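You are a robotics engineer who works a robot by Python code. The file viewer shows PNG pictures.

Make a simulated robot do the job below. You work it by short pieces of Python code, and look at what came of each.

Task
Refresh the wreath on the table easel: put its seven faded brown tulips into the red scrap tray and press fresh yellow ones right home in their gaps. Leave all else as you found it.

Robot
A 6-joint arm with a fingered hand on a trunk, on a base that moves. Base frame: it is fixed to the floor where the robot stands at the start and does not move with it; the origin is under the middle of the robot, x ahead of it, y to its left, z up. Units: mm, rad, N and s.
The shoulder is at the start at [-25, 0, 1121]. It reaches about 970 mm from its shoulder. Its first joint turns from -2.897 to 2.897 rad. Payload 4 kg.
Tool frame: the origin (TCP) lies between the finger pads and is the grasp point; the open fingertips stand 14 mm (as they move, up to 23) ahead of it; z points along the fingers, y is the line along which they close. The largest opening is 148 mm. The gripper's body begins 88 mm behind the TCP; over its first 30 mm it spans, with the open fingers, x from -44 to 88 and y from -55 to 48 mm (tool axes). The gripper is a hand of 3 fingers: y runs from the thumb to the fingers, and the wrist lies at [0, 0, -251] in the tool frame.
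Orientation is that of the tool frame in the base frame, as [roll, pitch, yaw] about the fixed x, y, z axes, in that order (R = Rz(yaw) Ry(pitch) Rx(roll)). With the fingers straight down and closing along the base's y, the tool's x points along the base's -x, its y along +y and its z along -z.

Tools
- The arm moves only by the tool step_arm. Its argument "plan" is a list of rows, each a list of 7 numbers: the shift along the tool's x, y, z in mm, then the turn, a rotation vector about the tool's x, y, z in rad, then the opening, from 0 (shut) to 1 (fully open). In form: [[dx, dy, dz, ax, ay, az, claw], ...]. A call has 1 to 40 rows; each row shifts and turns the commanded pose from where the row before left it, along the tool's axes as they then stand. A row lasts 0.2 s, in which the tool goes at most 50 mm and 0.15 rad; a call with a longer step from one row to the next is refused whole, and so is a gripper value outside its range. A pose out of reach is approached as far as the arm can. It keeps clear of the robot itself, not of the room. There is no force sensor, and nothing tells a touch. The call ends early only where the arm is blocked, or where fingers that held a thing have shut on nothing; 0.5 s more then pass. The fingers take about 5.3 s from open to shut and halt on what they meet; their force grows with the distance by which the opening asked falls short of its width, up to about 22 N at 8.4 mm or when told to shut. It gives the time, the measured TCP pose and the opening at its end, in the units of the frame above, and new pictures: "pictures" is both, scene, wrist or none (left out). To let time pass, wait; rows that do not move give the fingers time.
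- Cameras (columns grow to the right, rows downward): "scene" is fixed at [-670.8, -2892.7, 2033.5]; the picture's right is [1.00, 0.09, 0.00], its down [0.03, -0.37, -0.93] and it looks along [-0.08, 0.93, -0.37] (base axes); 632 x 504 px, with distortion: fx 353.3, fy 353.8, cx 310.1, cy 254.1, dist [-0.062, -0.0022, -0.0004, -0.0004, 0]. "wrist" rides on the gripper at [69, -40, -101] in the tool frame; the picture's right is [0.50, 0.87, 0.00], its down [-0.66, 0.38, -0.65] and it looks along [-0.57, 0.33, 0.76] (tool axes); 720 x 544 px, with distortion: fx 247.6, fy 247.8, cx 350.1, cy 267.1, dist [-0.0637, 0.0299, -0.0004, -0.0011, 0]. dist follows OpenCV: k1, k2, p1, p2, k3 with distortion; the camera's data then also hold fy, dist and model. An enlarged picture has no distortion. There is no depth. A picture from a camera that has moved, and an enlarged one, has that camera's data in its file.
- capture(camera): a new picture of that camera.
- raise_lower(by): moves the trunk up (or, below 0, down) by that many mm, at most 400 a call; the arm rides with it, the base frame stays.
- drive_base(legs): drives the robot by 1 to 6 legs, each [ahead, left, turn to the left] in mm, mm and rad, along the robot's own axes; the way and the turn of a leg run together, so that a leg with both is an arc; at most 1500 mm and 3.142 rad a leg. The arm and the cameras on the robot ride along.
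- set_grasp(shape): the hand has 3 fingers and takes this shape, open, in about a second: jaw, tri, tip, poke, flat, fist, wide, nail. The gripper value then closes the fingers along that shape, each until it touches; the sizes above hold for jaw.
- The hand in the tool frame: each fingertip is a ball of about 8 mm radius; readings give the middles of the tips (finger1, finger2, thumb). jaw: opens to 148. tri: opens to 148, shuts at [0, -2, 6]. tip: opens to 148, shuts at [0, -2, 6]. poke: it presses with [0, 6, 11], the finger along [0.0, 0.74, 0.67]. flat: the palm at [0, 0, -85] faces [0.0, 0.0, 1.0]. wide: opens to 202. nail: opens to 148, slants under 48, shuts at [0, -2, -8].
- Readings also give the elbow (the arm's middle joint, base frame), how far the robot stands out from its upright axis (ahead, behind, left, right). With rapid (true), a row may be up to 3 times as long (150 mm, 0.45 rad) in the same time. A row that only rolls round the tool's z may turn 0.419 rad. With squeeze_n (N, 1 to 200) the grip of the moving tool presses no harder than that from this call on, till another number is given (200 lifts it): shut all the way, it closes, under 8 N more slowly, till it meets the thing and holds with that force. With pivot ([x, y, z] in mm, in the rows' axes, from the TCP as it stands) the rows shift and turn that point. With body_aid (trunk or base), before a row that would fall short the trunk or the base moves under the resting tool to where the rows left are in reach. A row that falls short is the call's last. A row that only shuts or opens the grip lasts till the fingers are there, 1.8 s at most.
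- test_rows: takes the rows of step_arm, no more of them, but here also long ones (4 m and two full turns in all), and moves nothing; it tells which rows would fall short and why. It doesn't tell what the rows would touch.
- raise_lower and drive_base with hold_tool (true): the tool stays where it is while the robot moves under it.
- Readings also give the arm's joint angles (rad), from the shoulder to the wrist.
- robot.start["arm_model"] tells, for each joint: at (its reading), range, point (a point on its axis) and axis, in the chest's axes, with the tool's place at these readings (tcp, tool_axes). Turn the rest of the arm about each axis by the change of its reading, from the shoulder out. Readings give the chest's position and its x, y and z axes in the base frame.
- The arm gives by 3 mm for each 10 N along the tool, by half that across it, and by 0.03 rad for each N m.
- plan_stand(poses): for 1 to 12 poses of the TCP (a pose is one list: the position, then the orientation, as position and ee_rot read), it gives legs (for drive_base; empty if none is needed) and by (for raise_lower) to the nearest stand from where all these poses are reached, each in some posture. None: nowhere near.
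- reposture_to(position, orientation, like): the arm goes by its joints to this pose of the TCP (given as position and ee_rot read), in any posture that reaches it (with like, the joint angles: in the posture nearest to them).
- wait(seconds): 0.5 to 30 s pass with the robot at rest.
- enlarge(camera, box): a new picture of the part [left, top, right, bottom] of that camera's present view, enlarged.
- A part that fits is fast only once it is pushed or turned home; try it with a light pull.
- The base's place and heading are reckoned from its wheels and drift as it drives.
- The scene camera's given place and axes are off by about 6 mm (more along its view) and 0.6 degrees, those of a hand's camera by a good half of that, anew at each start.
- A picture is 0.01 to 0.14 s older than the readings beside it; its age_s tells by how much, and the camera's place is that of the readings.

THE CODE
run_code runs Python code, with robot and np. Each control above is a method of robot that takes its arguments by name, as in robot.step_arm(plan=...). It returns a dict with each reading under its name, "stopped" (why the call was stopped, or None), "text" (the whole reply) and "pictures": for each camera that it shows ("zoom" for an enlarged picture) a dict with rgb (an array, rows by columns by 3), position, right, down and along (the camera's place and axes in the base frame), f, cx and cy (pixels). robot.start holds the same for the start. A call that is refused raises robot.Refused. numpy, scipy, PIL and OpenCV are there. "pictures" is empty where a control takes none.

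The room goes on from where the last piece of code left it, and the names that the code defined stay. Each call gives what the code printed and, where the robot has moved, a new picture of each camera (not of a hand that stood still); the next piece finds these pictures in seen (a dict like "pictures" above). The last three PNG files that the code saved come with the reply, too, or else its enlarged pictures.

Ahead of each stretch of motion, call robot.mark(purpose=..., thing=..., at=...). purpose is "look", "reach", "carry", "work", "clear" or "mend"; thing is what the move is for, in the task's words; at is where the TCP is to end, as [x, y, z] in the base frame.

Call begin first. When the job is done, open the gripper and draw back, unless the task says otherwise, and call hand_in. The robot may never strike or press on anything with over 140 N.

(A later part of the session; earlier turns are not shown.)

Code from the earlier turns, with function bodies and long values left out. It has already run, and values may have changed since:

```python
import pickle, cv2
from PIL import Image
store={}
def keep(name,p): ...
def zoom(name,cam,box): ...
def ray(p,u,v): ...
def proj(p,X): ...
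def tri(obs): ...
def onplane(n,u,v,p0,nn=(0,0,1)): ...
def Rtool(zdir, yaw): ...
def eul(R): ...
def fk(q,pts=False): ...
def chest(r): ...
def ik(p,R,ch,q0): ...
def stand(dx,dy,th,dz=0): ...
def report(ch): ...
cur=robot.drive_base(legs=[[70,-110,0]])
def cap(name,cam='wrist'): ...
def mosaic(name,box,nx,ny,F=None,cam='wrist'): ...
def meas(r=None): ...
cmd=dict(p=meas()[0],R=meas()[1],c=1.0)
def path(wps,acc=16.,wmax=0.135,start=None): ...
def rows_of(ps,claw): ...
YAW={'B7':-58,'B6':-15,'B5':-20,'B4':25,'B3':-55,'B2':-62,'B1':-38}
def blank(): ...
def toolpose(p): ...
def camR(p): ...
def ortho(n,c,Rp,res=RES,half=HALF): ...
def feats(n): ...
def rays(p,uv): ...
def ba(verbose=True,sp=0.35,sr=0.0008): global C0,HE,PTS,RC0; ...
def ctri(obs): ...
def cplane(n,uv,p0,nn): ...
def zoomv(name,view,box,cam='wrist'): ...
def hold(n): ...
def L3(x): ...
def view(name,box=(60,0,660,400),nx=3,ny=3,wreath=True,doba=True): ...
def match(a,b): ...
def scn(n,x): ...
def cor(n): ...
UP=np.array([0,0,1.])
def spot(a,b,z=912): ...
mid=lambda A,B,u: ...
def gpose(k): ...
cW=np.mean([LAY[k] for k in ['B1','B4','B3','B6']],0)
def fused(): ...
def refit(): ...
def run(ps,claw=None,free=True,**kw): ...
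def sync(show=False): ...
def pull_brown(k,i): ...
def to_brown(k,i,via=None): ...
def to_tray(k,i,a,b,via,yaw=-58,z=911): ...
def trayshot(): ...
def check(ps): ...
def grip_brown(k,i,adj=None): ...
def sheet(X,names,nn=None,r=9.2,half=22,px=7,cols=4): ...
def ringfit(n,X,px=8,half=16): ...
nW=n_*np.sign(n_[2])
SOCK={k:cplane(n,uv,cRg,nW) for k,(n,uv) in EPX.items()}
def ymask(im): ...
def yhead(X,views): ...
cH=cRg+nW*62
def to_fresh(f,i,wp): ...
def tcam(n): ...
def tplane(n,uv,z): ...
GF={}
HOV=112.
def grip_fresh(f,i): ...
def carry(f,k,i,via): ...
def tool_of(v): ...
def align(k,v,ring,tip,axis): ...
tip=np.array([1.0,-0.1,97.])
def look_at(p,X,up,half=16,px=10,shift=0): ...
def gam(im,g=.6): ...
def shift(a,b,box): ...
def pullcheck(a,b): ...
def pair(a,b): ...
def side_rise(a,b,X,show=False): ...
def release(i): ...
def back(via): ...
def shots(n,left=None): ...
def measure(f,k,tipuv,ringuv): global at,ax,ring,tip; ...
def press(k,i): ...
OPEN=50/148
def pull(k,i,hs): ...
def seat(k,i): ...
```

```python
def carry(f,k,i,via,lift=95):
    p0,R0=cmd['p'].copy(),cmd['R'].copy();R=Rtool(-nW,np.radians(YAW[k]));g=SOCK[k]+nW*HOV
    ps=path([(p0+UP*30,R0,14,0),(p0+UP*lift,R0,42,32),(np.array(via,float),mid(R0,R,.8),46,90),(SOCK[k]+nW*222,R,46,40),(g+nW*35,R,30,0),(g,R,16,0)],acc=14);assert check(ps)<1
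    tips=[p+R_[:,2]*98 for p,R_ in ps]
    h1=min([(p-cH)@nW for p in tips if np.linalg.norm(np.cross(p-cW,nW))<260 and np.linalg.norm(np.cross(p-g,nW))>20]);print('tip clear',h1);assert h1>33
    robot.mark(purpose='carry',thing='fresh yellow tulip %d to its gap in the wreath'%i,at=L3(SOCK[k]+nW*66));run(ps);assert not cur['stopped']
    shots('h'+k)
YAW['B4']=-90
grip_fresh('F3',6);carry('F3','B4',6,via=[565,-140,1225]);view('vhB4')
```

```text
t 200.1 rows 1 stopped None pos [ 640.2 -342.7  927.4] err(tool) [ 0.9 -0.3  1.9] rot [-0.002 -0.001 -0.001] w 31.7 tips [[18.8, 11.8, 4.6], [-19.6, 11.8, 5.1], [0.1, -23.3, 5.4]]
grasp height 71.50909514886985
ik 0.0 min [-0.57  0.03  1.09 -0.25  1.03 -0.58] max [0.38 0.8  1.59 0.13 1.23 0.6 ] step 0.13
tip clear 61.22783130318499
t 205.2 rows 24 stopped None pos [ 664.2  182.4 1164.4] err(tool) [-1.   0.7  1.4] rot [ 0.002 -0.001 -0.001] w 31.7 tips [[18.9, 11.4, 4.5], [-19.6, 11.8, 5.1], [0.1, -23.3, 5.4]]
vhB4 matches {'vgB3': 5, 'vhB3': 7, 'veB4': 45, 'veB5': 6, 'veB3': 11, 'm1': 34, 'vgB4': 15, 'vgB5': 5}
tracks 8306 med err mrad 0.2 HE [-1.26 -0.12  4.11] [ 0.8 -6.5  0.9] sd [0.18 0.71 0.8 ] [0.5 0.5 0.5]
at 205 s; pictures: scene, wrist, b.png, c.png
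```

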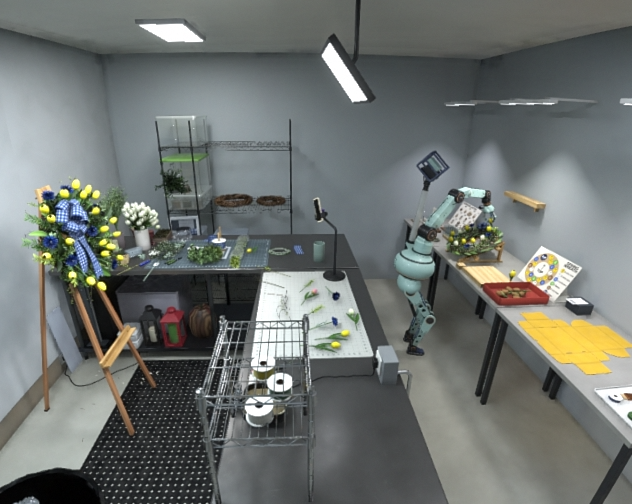

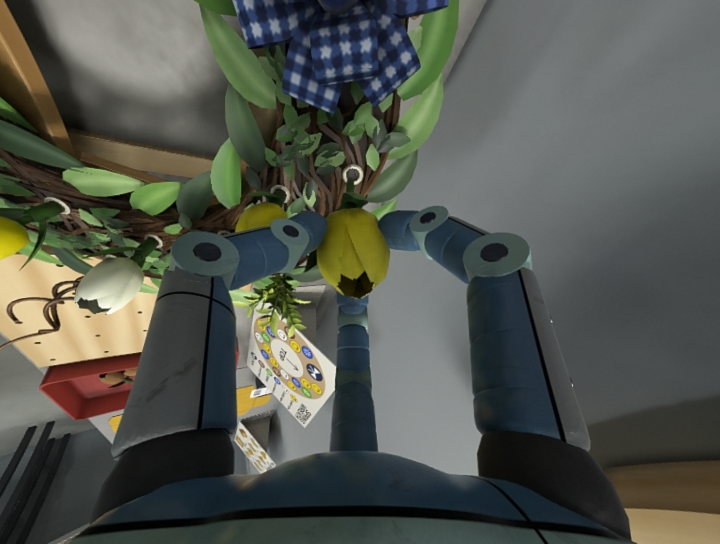

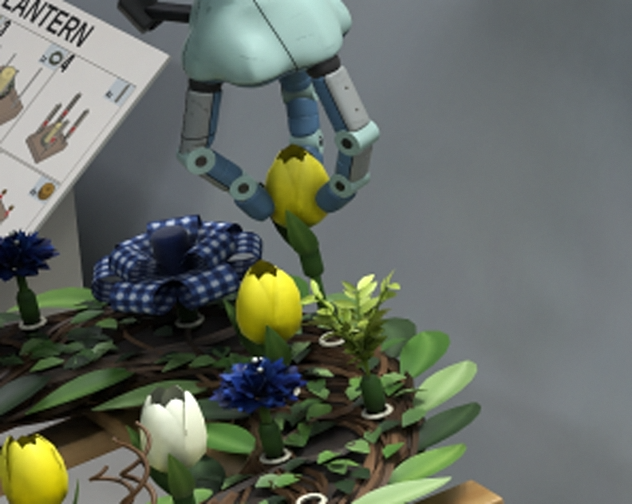

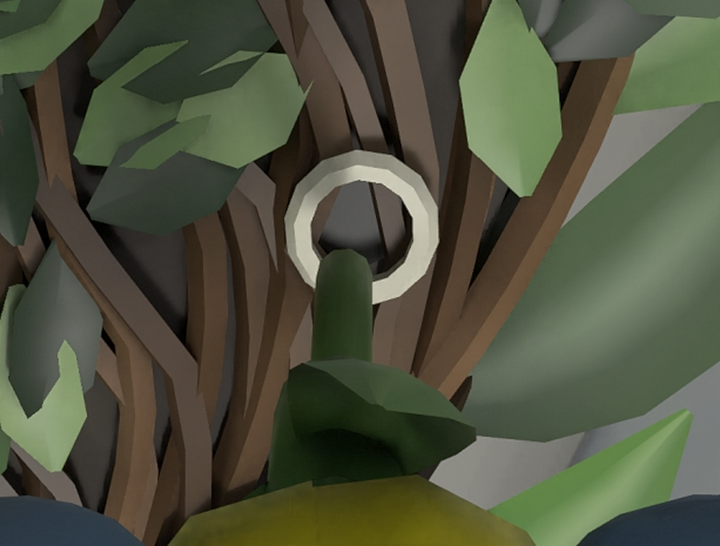

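```python
GF['F3']=72.7
measure('F3','B4',(344,279),(362,228))
seat('B4',6)
```

```text
tip [-0.8 -1.6 96.3] head [-0.5 -0.6  5.5] axis [-0.012  0.033  1.   ] ring-SOCK [ 0.3 -0.1  0.1]
tilt fix deg 1.8 tip off [  1.7  -1.  -14.7] cmd-act [ 0.6  0.4 -1. ]
t 207.8 rows 12 stopped None pos [ 685.4  184.7 1123.4] err(tool) [-1.  -1.3 -4.5] rot [-0.006  0.001 -0.006] w 31.7 tips [[19.3, 9.9, 5.9], [-18.3, 10.0, 4.8], [-0.5, -23.5, 6.7]]
h 65.2 home 64.3 [ 0.2 -0.2 31. ]
t 208.6 rows 4 stopped None pos [ 686.7  185.1 1124.4] err(tool) [-0.6  0.6  3.8] rot [-0.003 -0.003 -0.005] w 31.8 tips [[19.3, 9.9, 5.9], [-18.3, 10.0, 4.8], [-0.5, -23.5, 6.7]]
h 65.3 wreath px [ 0.97 -3.81  1.  ] tulip px [ 0.52 -5.14  1.  ] hand rose mm 0.81 tulip rose mm -0.28
side view (dx,rise,score): stem [0.   0.   0.99] ring [0.   0.   0.98]
at 209 s; pictures: scene, wrist, a.png, b.png
```

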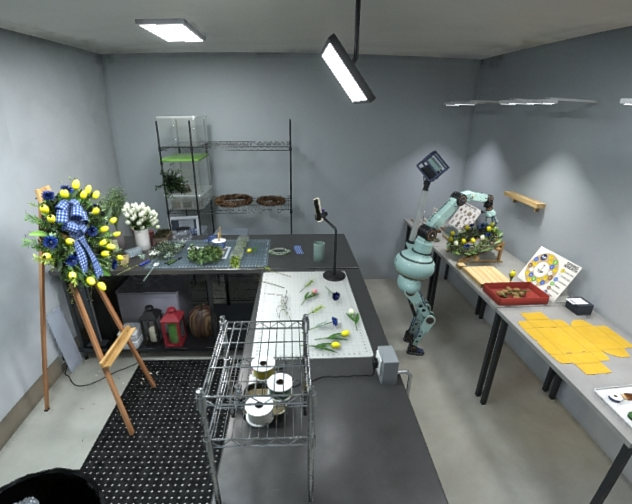

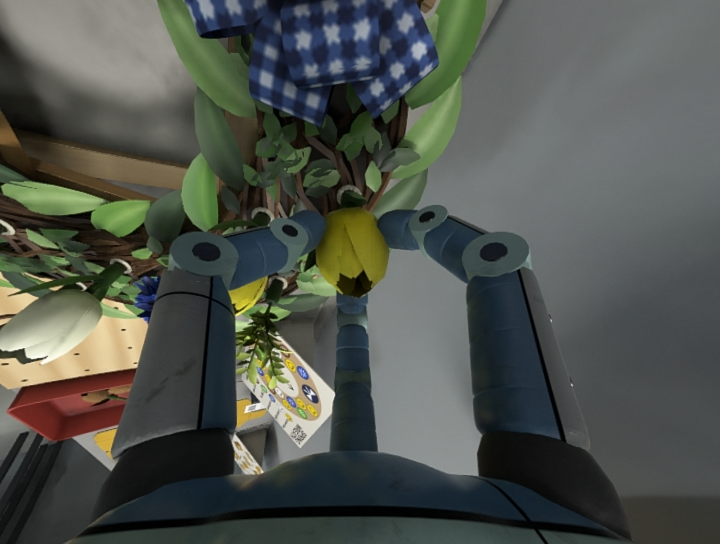

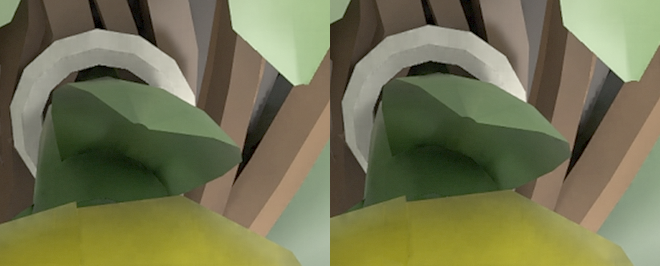

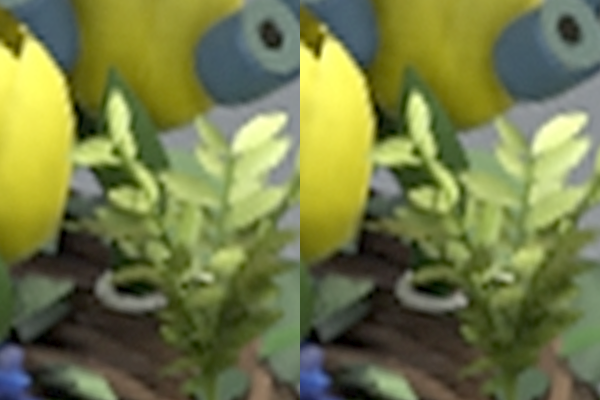

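```python
release(6);to_fresh('F7',7,back([590,-130,1175]))
b=zoom('sW','scene',[445,215,507,262]);Image.fromarray(b['rgb']).save('b.png')
```

```text
t 209.6 rows 1 stopped None pos [ 685.2  185.3 1127.1] err(tool) [-0.2  0.2  0.7] rot [-0.005 -0.003 -0.005] w 50.9 tips [[27.9, 15.9, 6.4], [-28.3, 16.2, 6.0], [0.2, -33.5, 6.4]]
ik 0.0 min [-0.53  0.2   0.82 -0.22  1.02 -0.67] max [0.47 0.92 1.45 0.09 1.35 0.56] step 0.15
over heads 104.25884999183505
t 214.7 rows 24 stopped None pos [ 650.5 -411.3  928.6] err(tool) [-0.5  0.2  0.7] rot [0.001 0.    0.001] w 50.7 tips [[29.3, 16.3, 5.1], [-28.8, 15.8, 5.7], [0.2, -33.5, 6.4]]
at 215 s; pictures: scene, wrist, a.png, b.png
```

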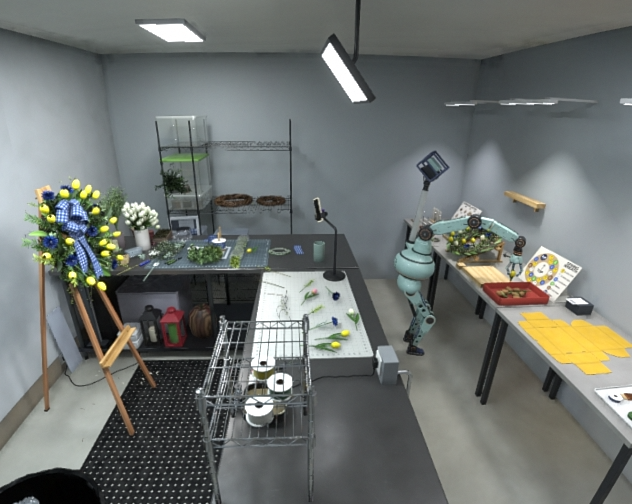

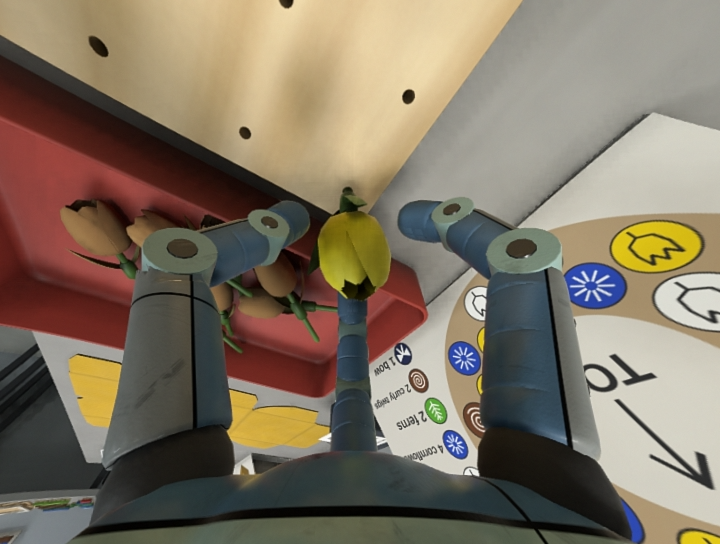

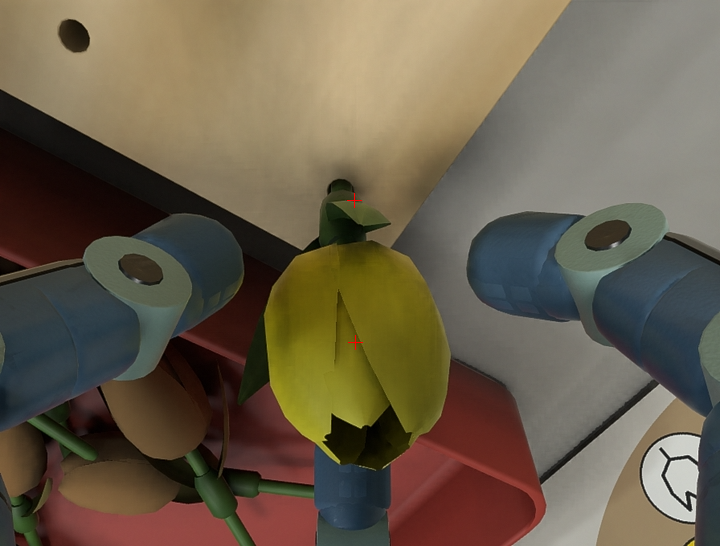

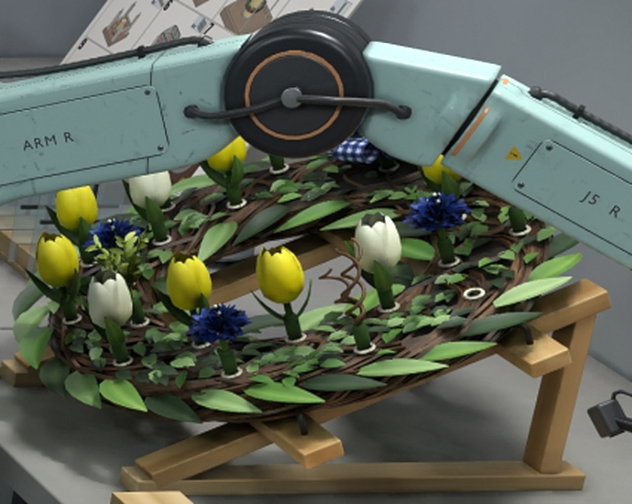

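```python
grip_fresh('F7',7);carry('F7','B5',7,via=[565,-190,1215]);view('vhB5')
```

```text
t 216.3 rows 1 stopped None pos [ 650.1 -411.4  928.9] err(tool) [-0.5 -0.2  0.3] rot [ 0.003 -0.     0.001] w 33.1 tips [[20.5, 12.2, 4.7], [-20.3, 11.6, 4.6], [-0.5, -21.5, 4.6]]
grasp height 71.69658159223422
ik 0.0 min [-0.24 -0.06  0.85 -0.1   0.68 -0.67] max [0.47 0.93 1.8  0.18 1.35 0.37] step 0.18
tip clear 60.500742847431226
t 220.9 rows 21 stopped None pos [ 588.7   -0.5 1118.9] err(tool) [0.8 0.2 2.7] rot [ 0.004 -0.001  0.002] w 32.4 tips [[19.3, 11.7, 5.0], [-20.5, 11.5, 5.4], [-0.5, -21.5, 4.6]]
vhB5 matches {'veB4': 33, 'veB5': 668, 'm1': 213, 'veB6': 15, 'vhB6': 13, 'vgB4': 37, 'vgB5': 372, 'vhB4': 5}
tracks 8723 med err mrad 0.2 HE [-1.23  0.01  4.24] [ 0.7 -6.4  0.6] sd [0.17 0.7  0.8 ] [0.4 0.5 0.5]
at 221 s; pictures: scene, wrist, b.png, c.png
```

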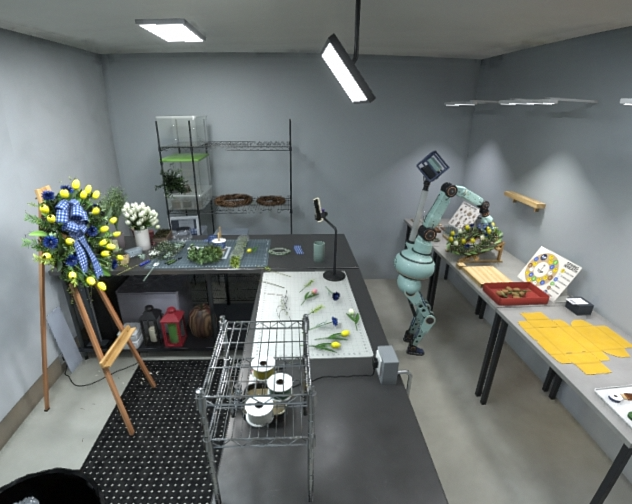

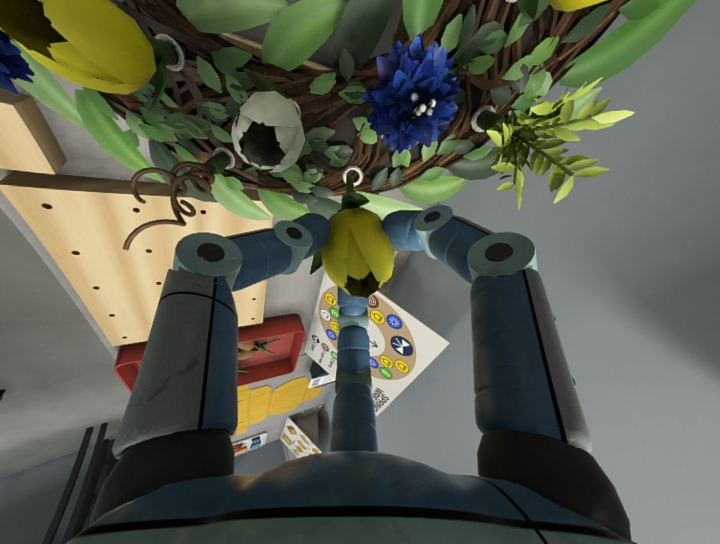

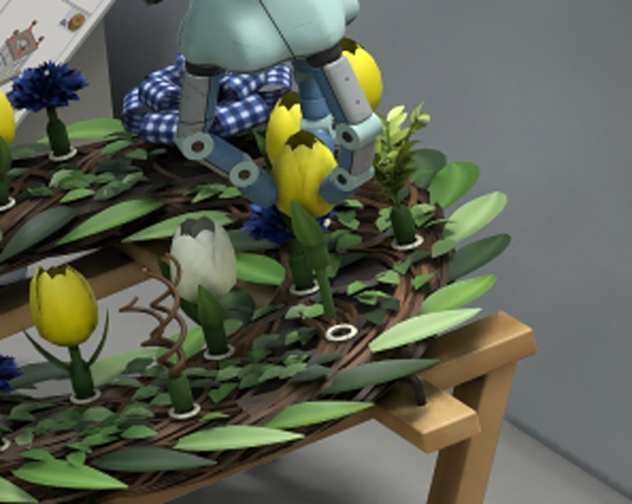

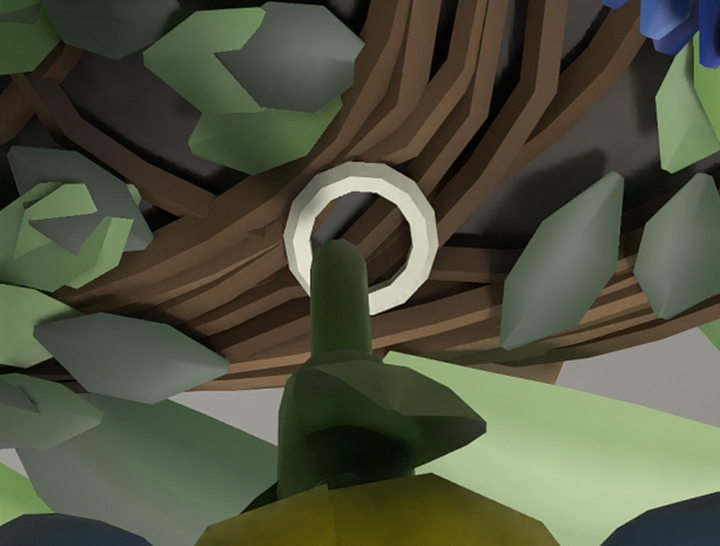

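```python
GF['F7']=72.8
measure('F7','B5',(339,268),(361,239))
d=press('B5',7);h=tip[2]-32+d
if abs(d)<1.5: pull('B5',7,[h-1.5,h+1,h+2.4,h+2.4])
```

```text
tip [-0.2 -2.5 96.4] head [-0.5  1.   5.5] axis [-0.004  0.006  1.   ] ring-SOCK [ 0.2 -0.2  0.1]
tilt fix deg 0.2 tip off [  3.1   1.  -14.3] cmd-act [ 0.1 -0.6 -1.3]
t 223.2 rows 11 stopped None pos [ 608.3   -0.9 1078.9] err(tool) [-1.1 -1.  -4.6] rot [-0.001  0.     0.003] w 32.4 tips [[19.3, 11.7, 5.0], [-20.5, 11.5, 5.4], [-0.5, -21.5, 4.6]]
h 65.2 home 64.4 [ 0.8 -0.5 31.1]
t 224.1 rows 4 stopped None pos [ 608.9   -0.2 1080.2] err(tool) [-0.3  0.   2.6] rot [ 0.003 -0.001 -0.   ] w 32.3 tips [[19.3, 11.7, 5.0], [-20.5, 11.5, 5.4], [-0.5, -21.5, 4.6]]
h 66.1 wreath px [ 1.71 -1.15  1.  ] tulip px [-1.35 -6.43  0.98] hand rose mm 0.24 tulip rose mm -1.12
side view (dx,rise,score): stem [-0.2   0.    0.99] ring [0.   0.   0.99]
at 224 s; pictures: scene, wrist, a.png, b.png
```

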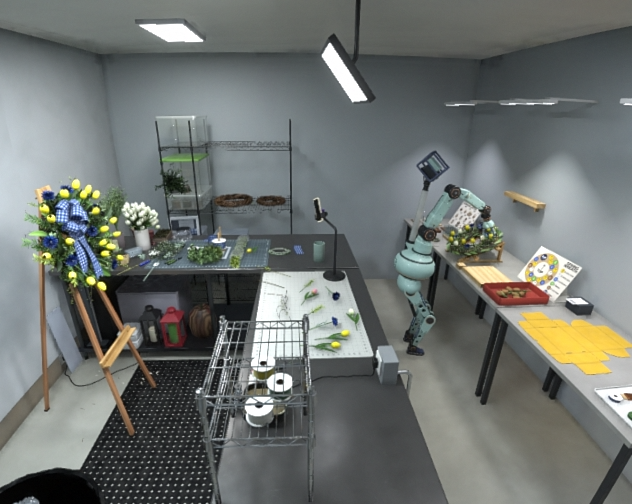

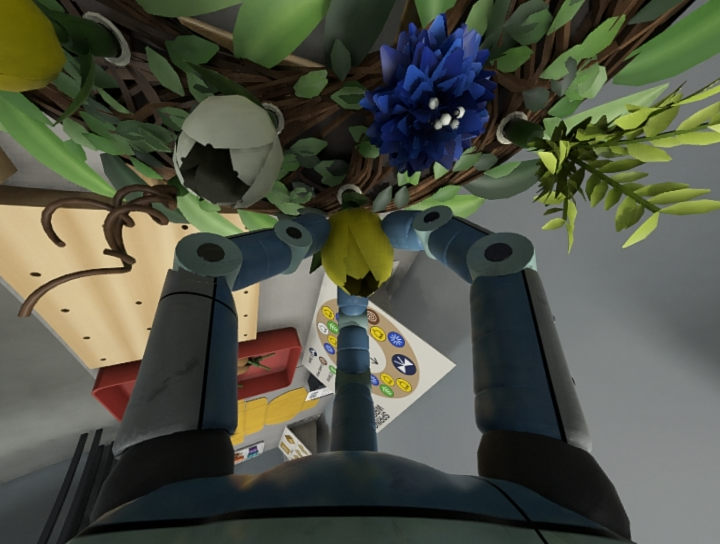

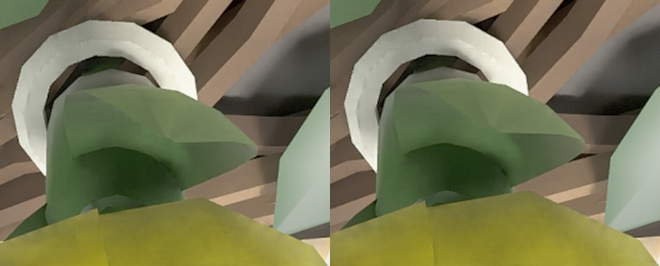

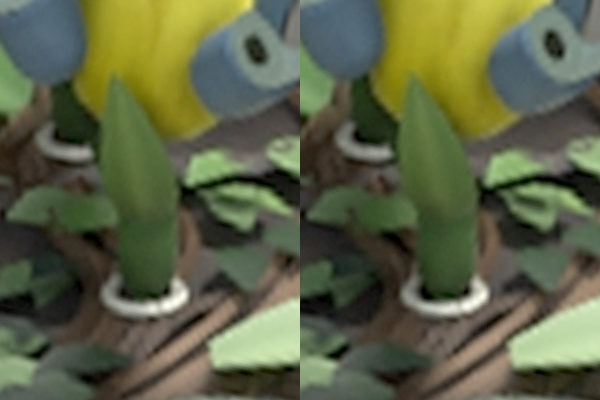

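```python
release(7)
Rf=Rtool(-UP,np.radians(-25));pf=np.array([385,70,1320.])
ps=path([(cmd['p']+nW*30,cmd['R'],16,0),(cmd['p']+nW*110,cmd['R'],40,40),(pf,Rf,36,0)],acc=14);assert check(ps)<1
robot.mark(purpose='clear',thing='the refreshed wreath',at=L3(pf))
run(ps,[OPEN if (p-cmd['p'])@nW<70 else 1.0 for p,_ in ps])
if cur['gripper_width']<145: cur=robot.wait(seconds=1.0);print(cur['gripper_width'])
a=zoom('sF','scene',[440,212,510,268]);Image.fromarray(np.concatenate([store['sA']['rgb'],a['rgb']],1)).save('a.png')
b=zoom('sG','scene',[420,200,600,330]);Image.fromarray(np.concatenate([store['s0z']['rgb'],b['rgb']],1)).save('b.png')
c=zoom('st','scene',[475,265,555,315]);Image.fromarray(c['rgb']).save('c.png')
```

```text
t 225.1 rows 1 stopped None pos [ 607.7    0.4 1082.3] err(tool) [ 0.4 -0.3  0.2] rot [ 0.002 -0.002  0.003] w 51.3 tips [[29.0, 16.9, 5.7], [-28.6, 16.5, 6.1], [0.0, -32.5, 4.4]]
ik 0.0 min [-0.58 -0.11  1.44 -0.1   0.6  -0.57] max [-0.22  0.21  1.79 -0.02  1.68  0.37] step 0.1
t 229.4 rows 19 stopped None pos [ 385.    71.7 1316.8] err(tool) [0.7 1.5 3.2] rot [-0.003 -0.002  0.003] w 147.3 tips [[71.0, 41.1, 5.9], [-71.3, 41.0, 5.7], [0.5, -81.7, 5.7]]
at 229 s; pictures: scene, wrist, a.png, b.png, c.png
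```

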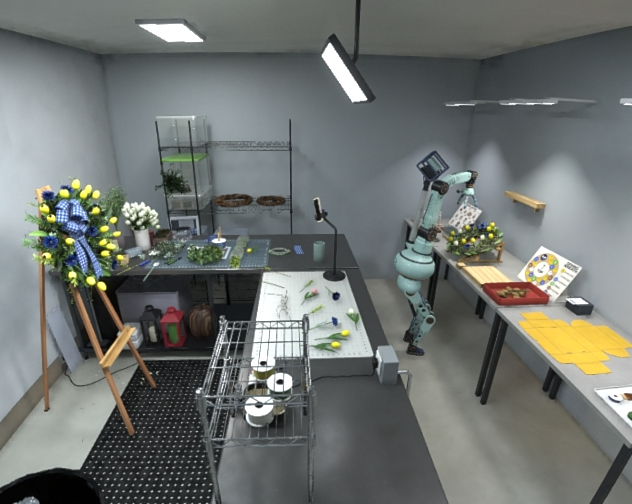

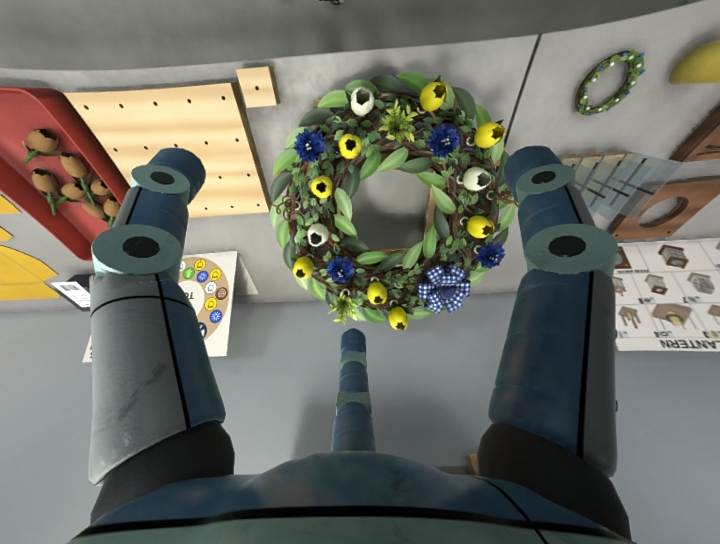

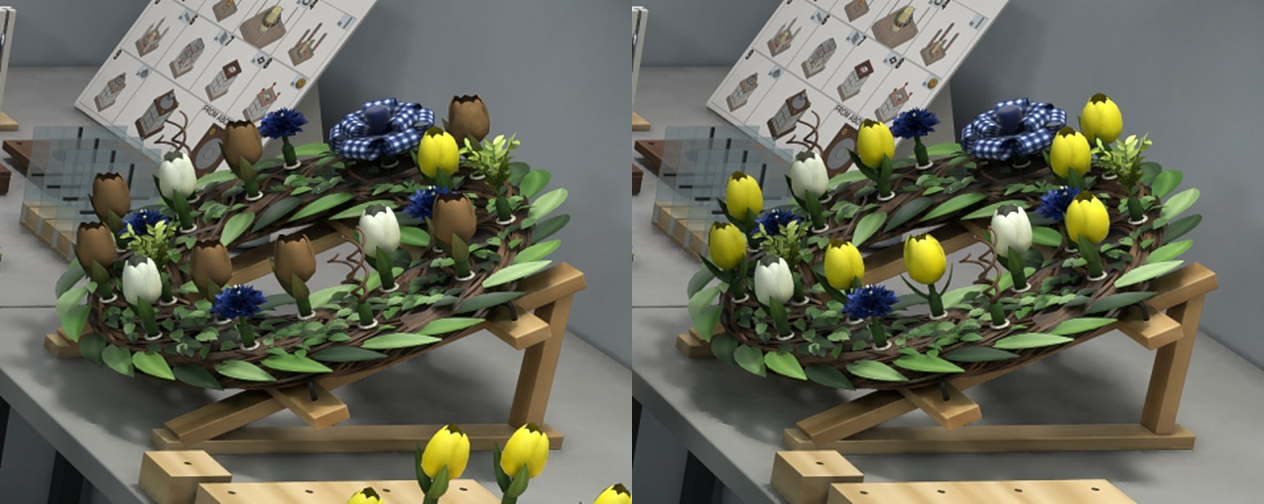

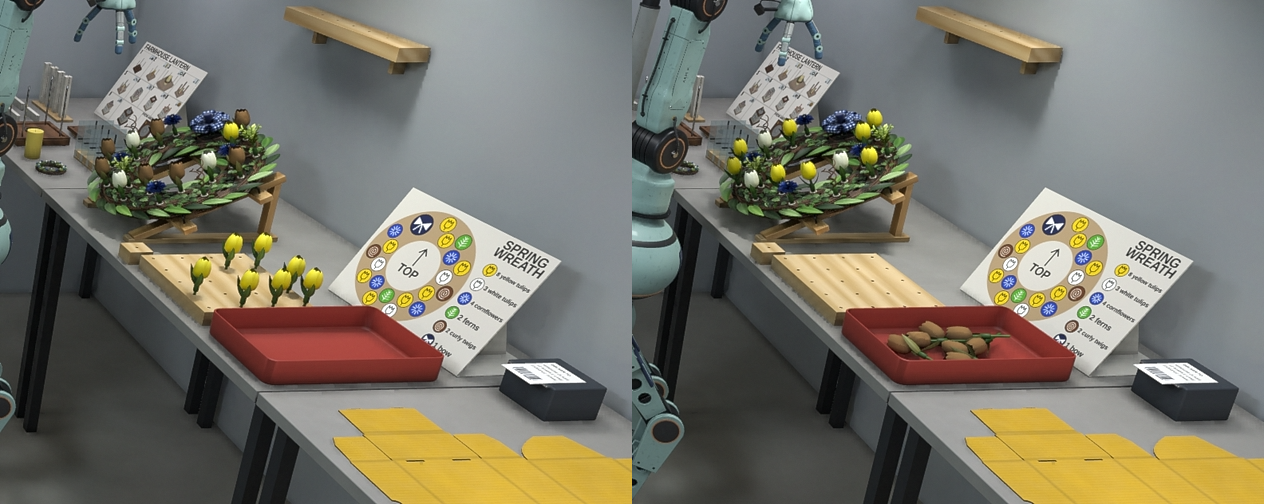

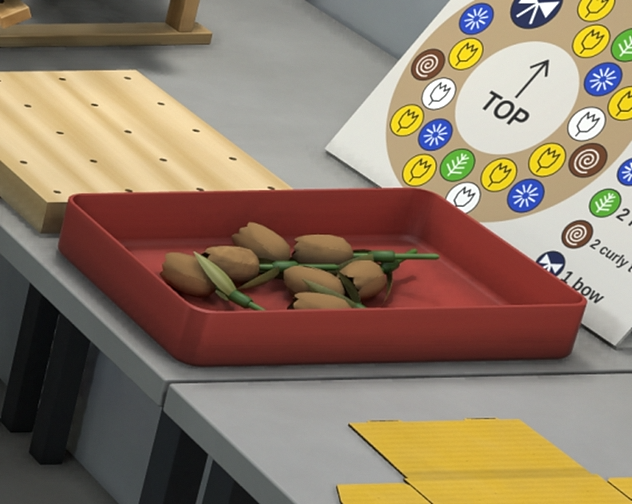

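```python
ims=[]
for k in ['B1','B2','B3','B4','B5','B6','B7']:
    print(k,end=' ');side_rise('sp'+k,'sF',SOCK[k])
    ims.append(np.concatenate([look_at(cor(n),SOCK[k],nW,(26,54),3,42) for n in ('sA','sF')],0))
Image.fromarray(gam(np.concatenate(ims,1),.8)).save('a.png')
A,B=[cv2.GaussianBlur(store[n]['rgb'].astype(np.float32),(0,0),1) for n in('sA','sF')];B*=np.median(A/(B+1e-3),axis=(0,1))
Image.fromarray(np.clip(np.abs(A-B).max(2)*3,0,255).astype(np.uint8)).save('b.png')
```

```text
B1 side view (dx,rise,score): stem [-0.2   0.8   0.88] ring [0.2  0.6  0.98]
B2 side view (dx,rise,score): stem [0.   0.2  0.94] ring [0.   0.6  0.93]
B3 side view (dx,rise,score): stem [0.   0.4  0.93] ring [0.2  0.4  0.98]
B4 side view (dx,rise,score): stem [0.2  0.2  0.98] ring [0.4  0.2  0.84]
B5 side view (dx,rise,score): stem [0.4  0.2  0.87] ring [0.2  0.4  0.97]
B6 side view (dx,rise,score): stem [-0.2   0.2   0.85] ring [0.2  0.6  0.96]
B7 side view (dx,rise,score): stem [0.2  0.6  0.91] ring [0.2  0.6  0.94]
at 229 s; pictures: a.png, b.png
```

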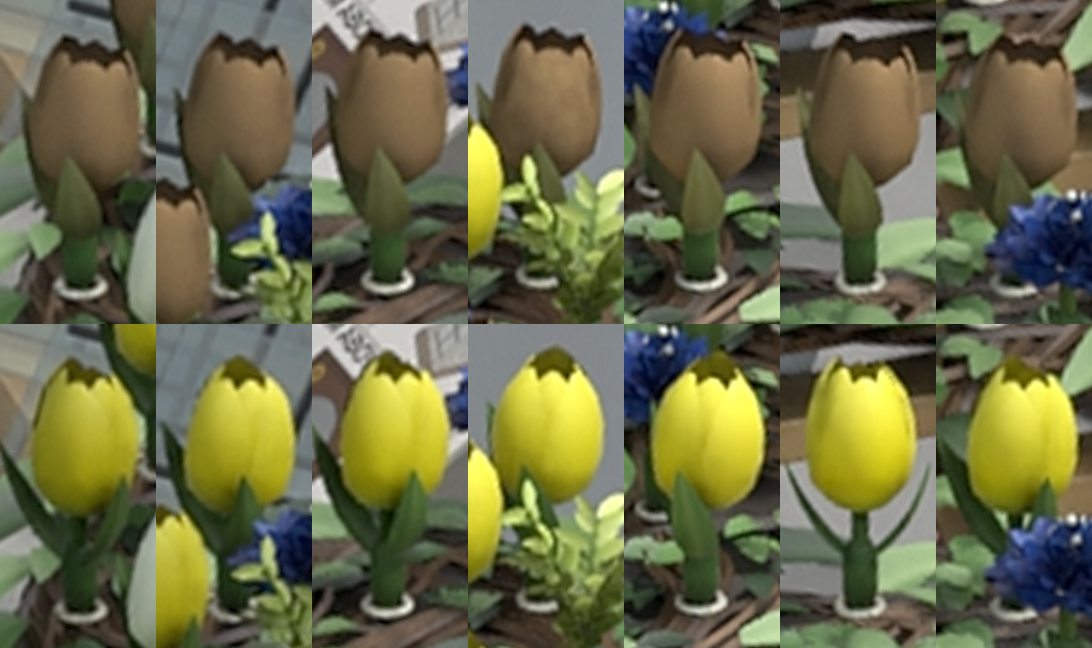

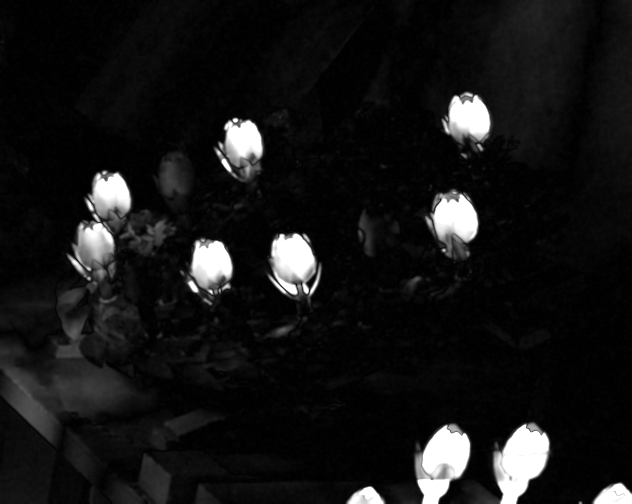

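Request:
hand_in()

```text
Handed in.
```

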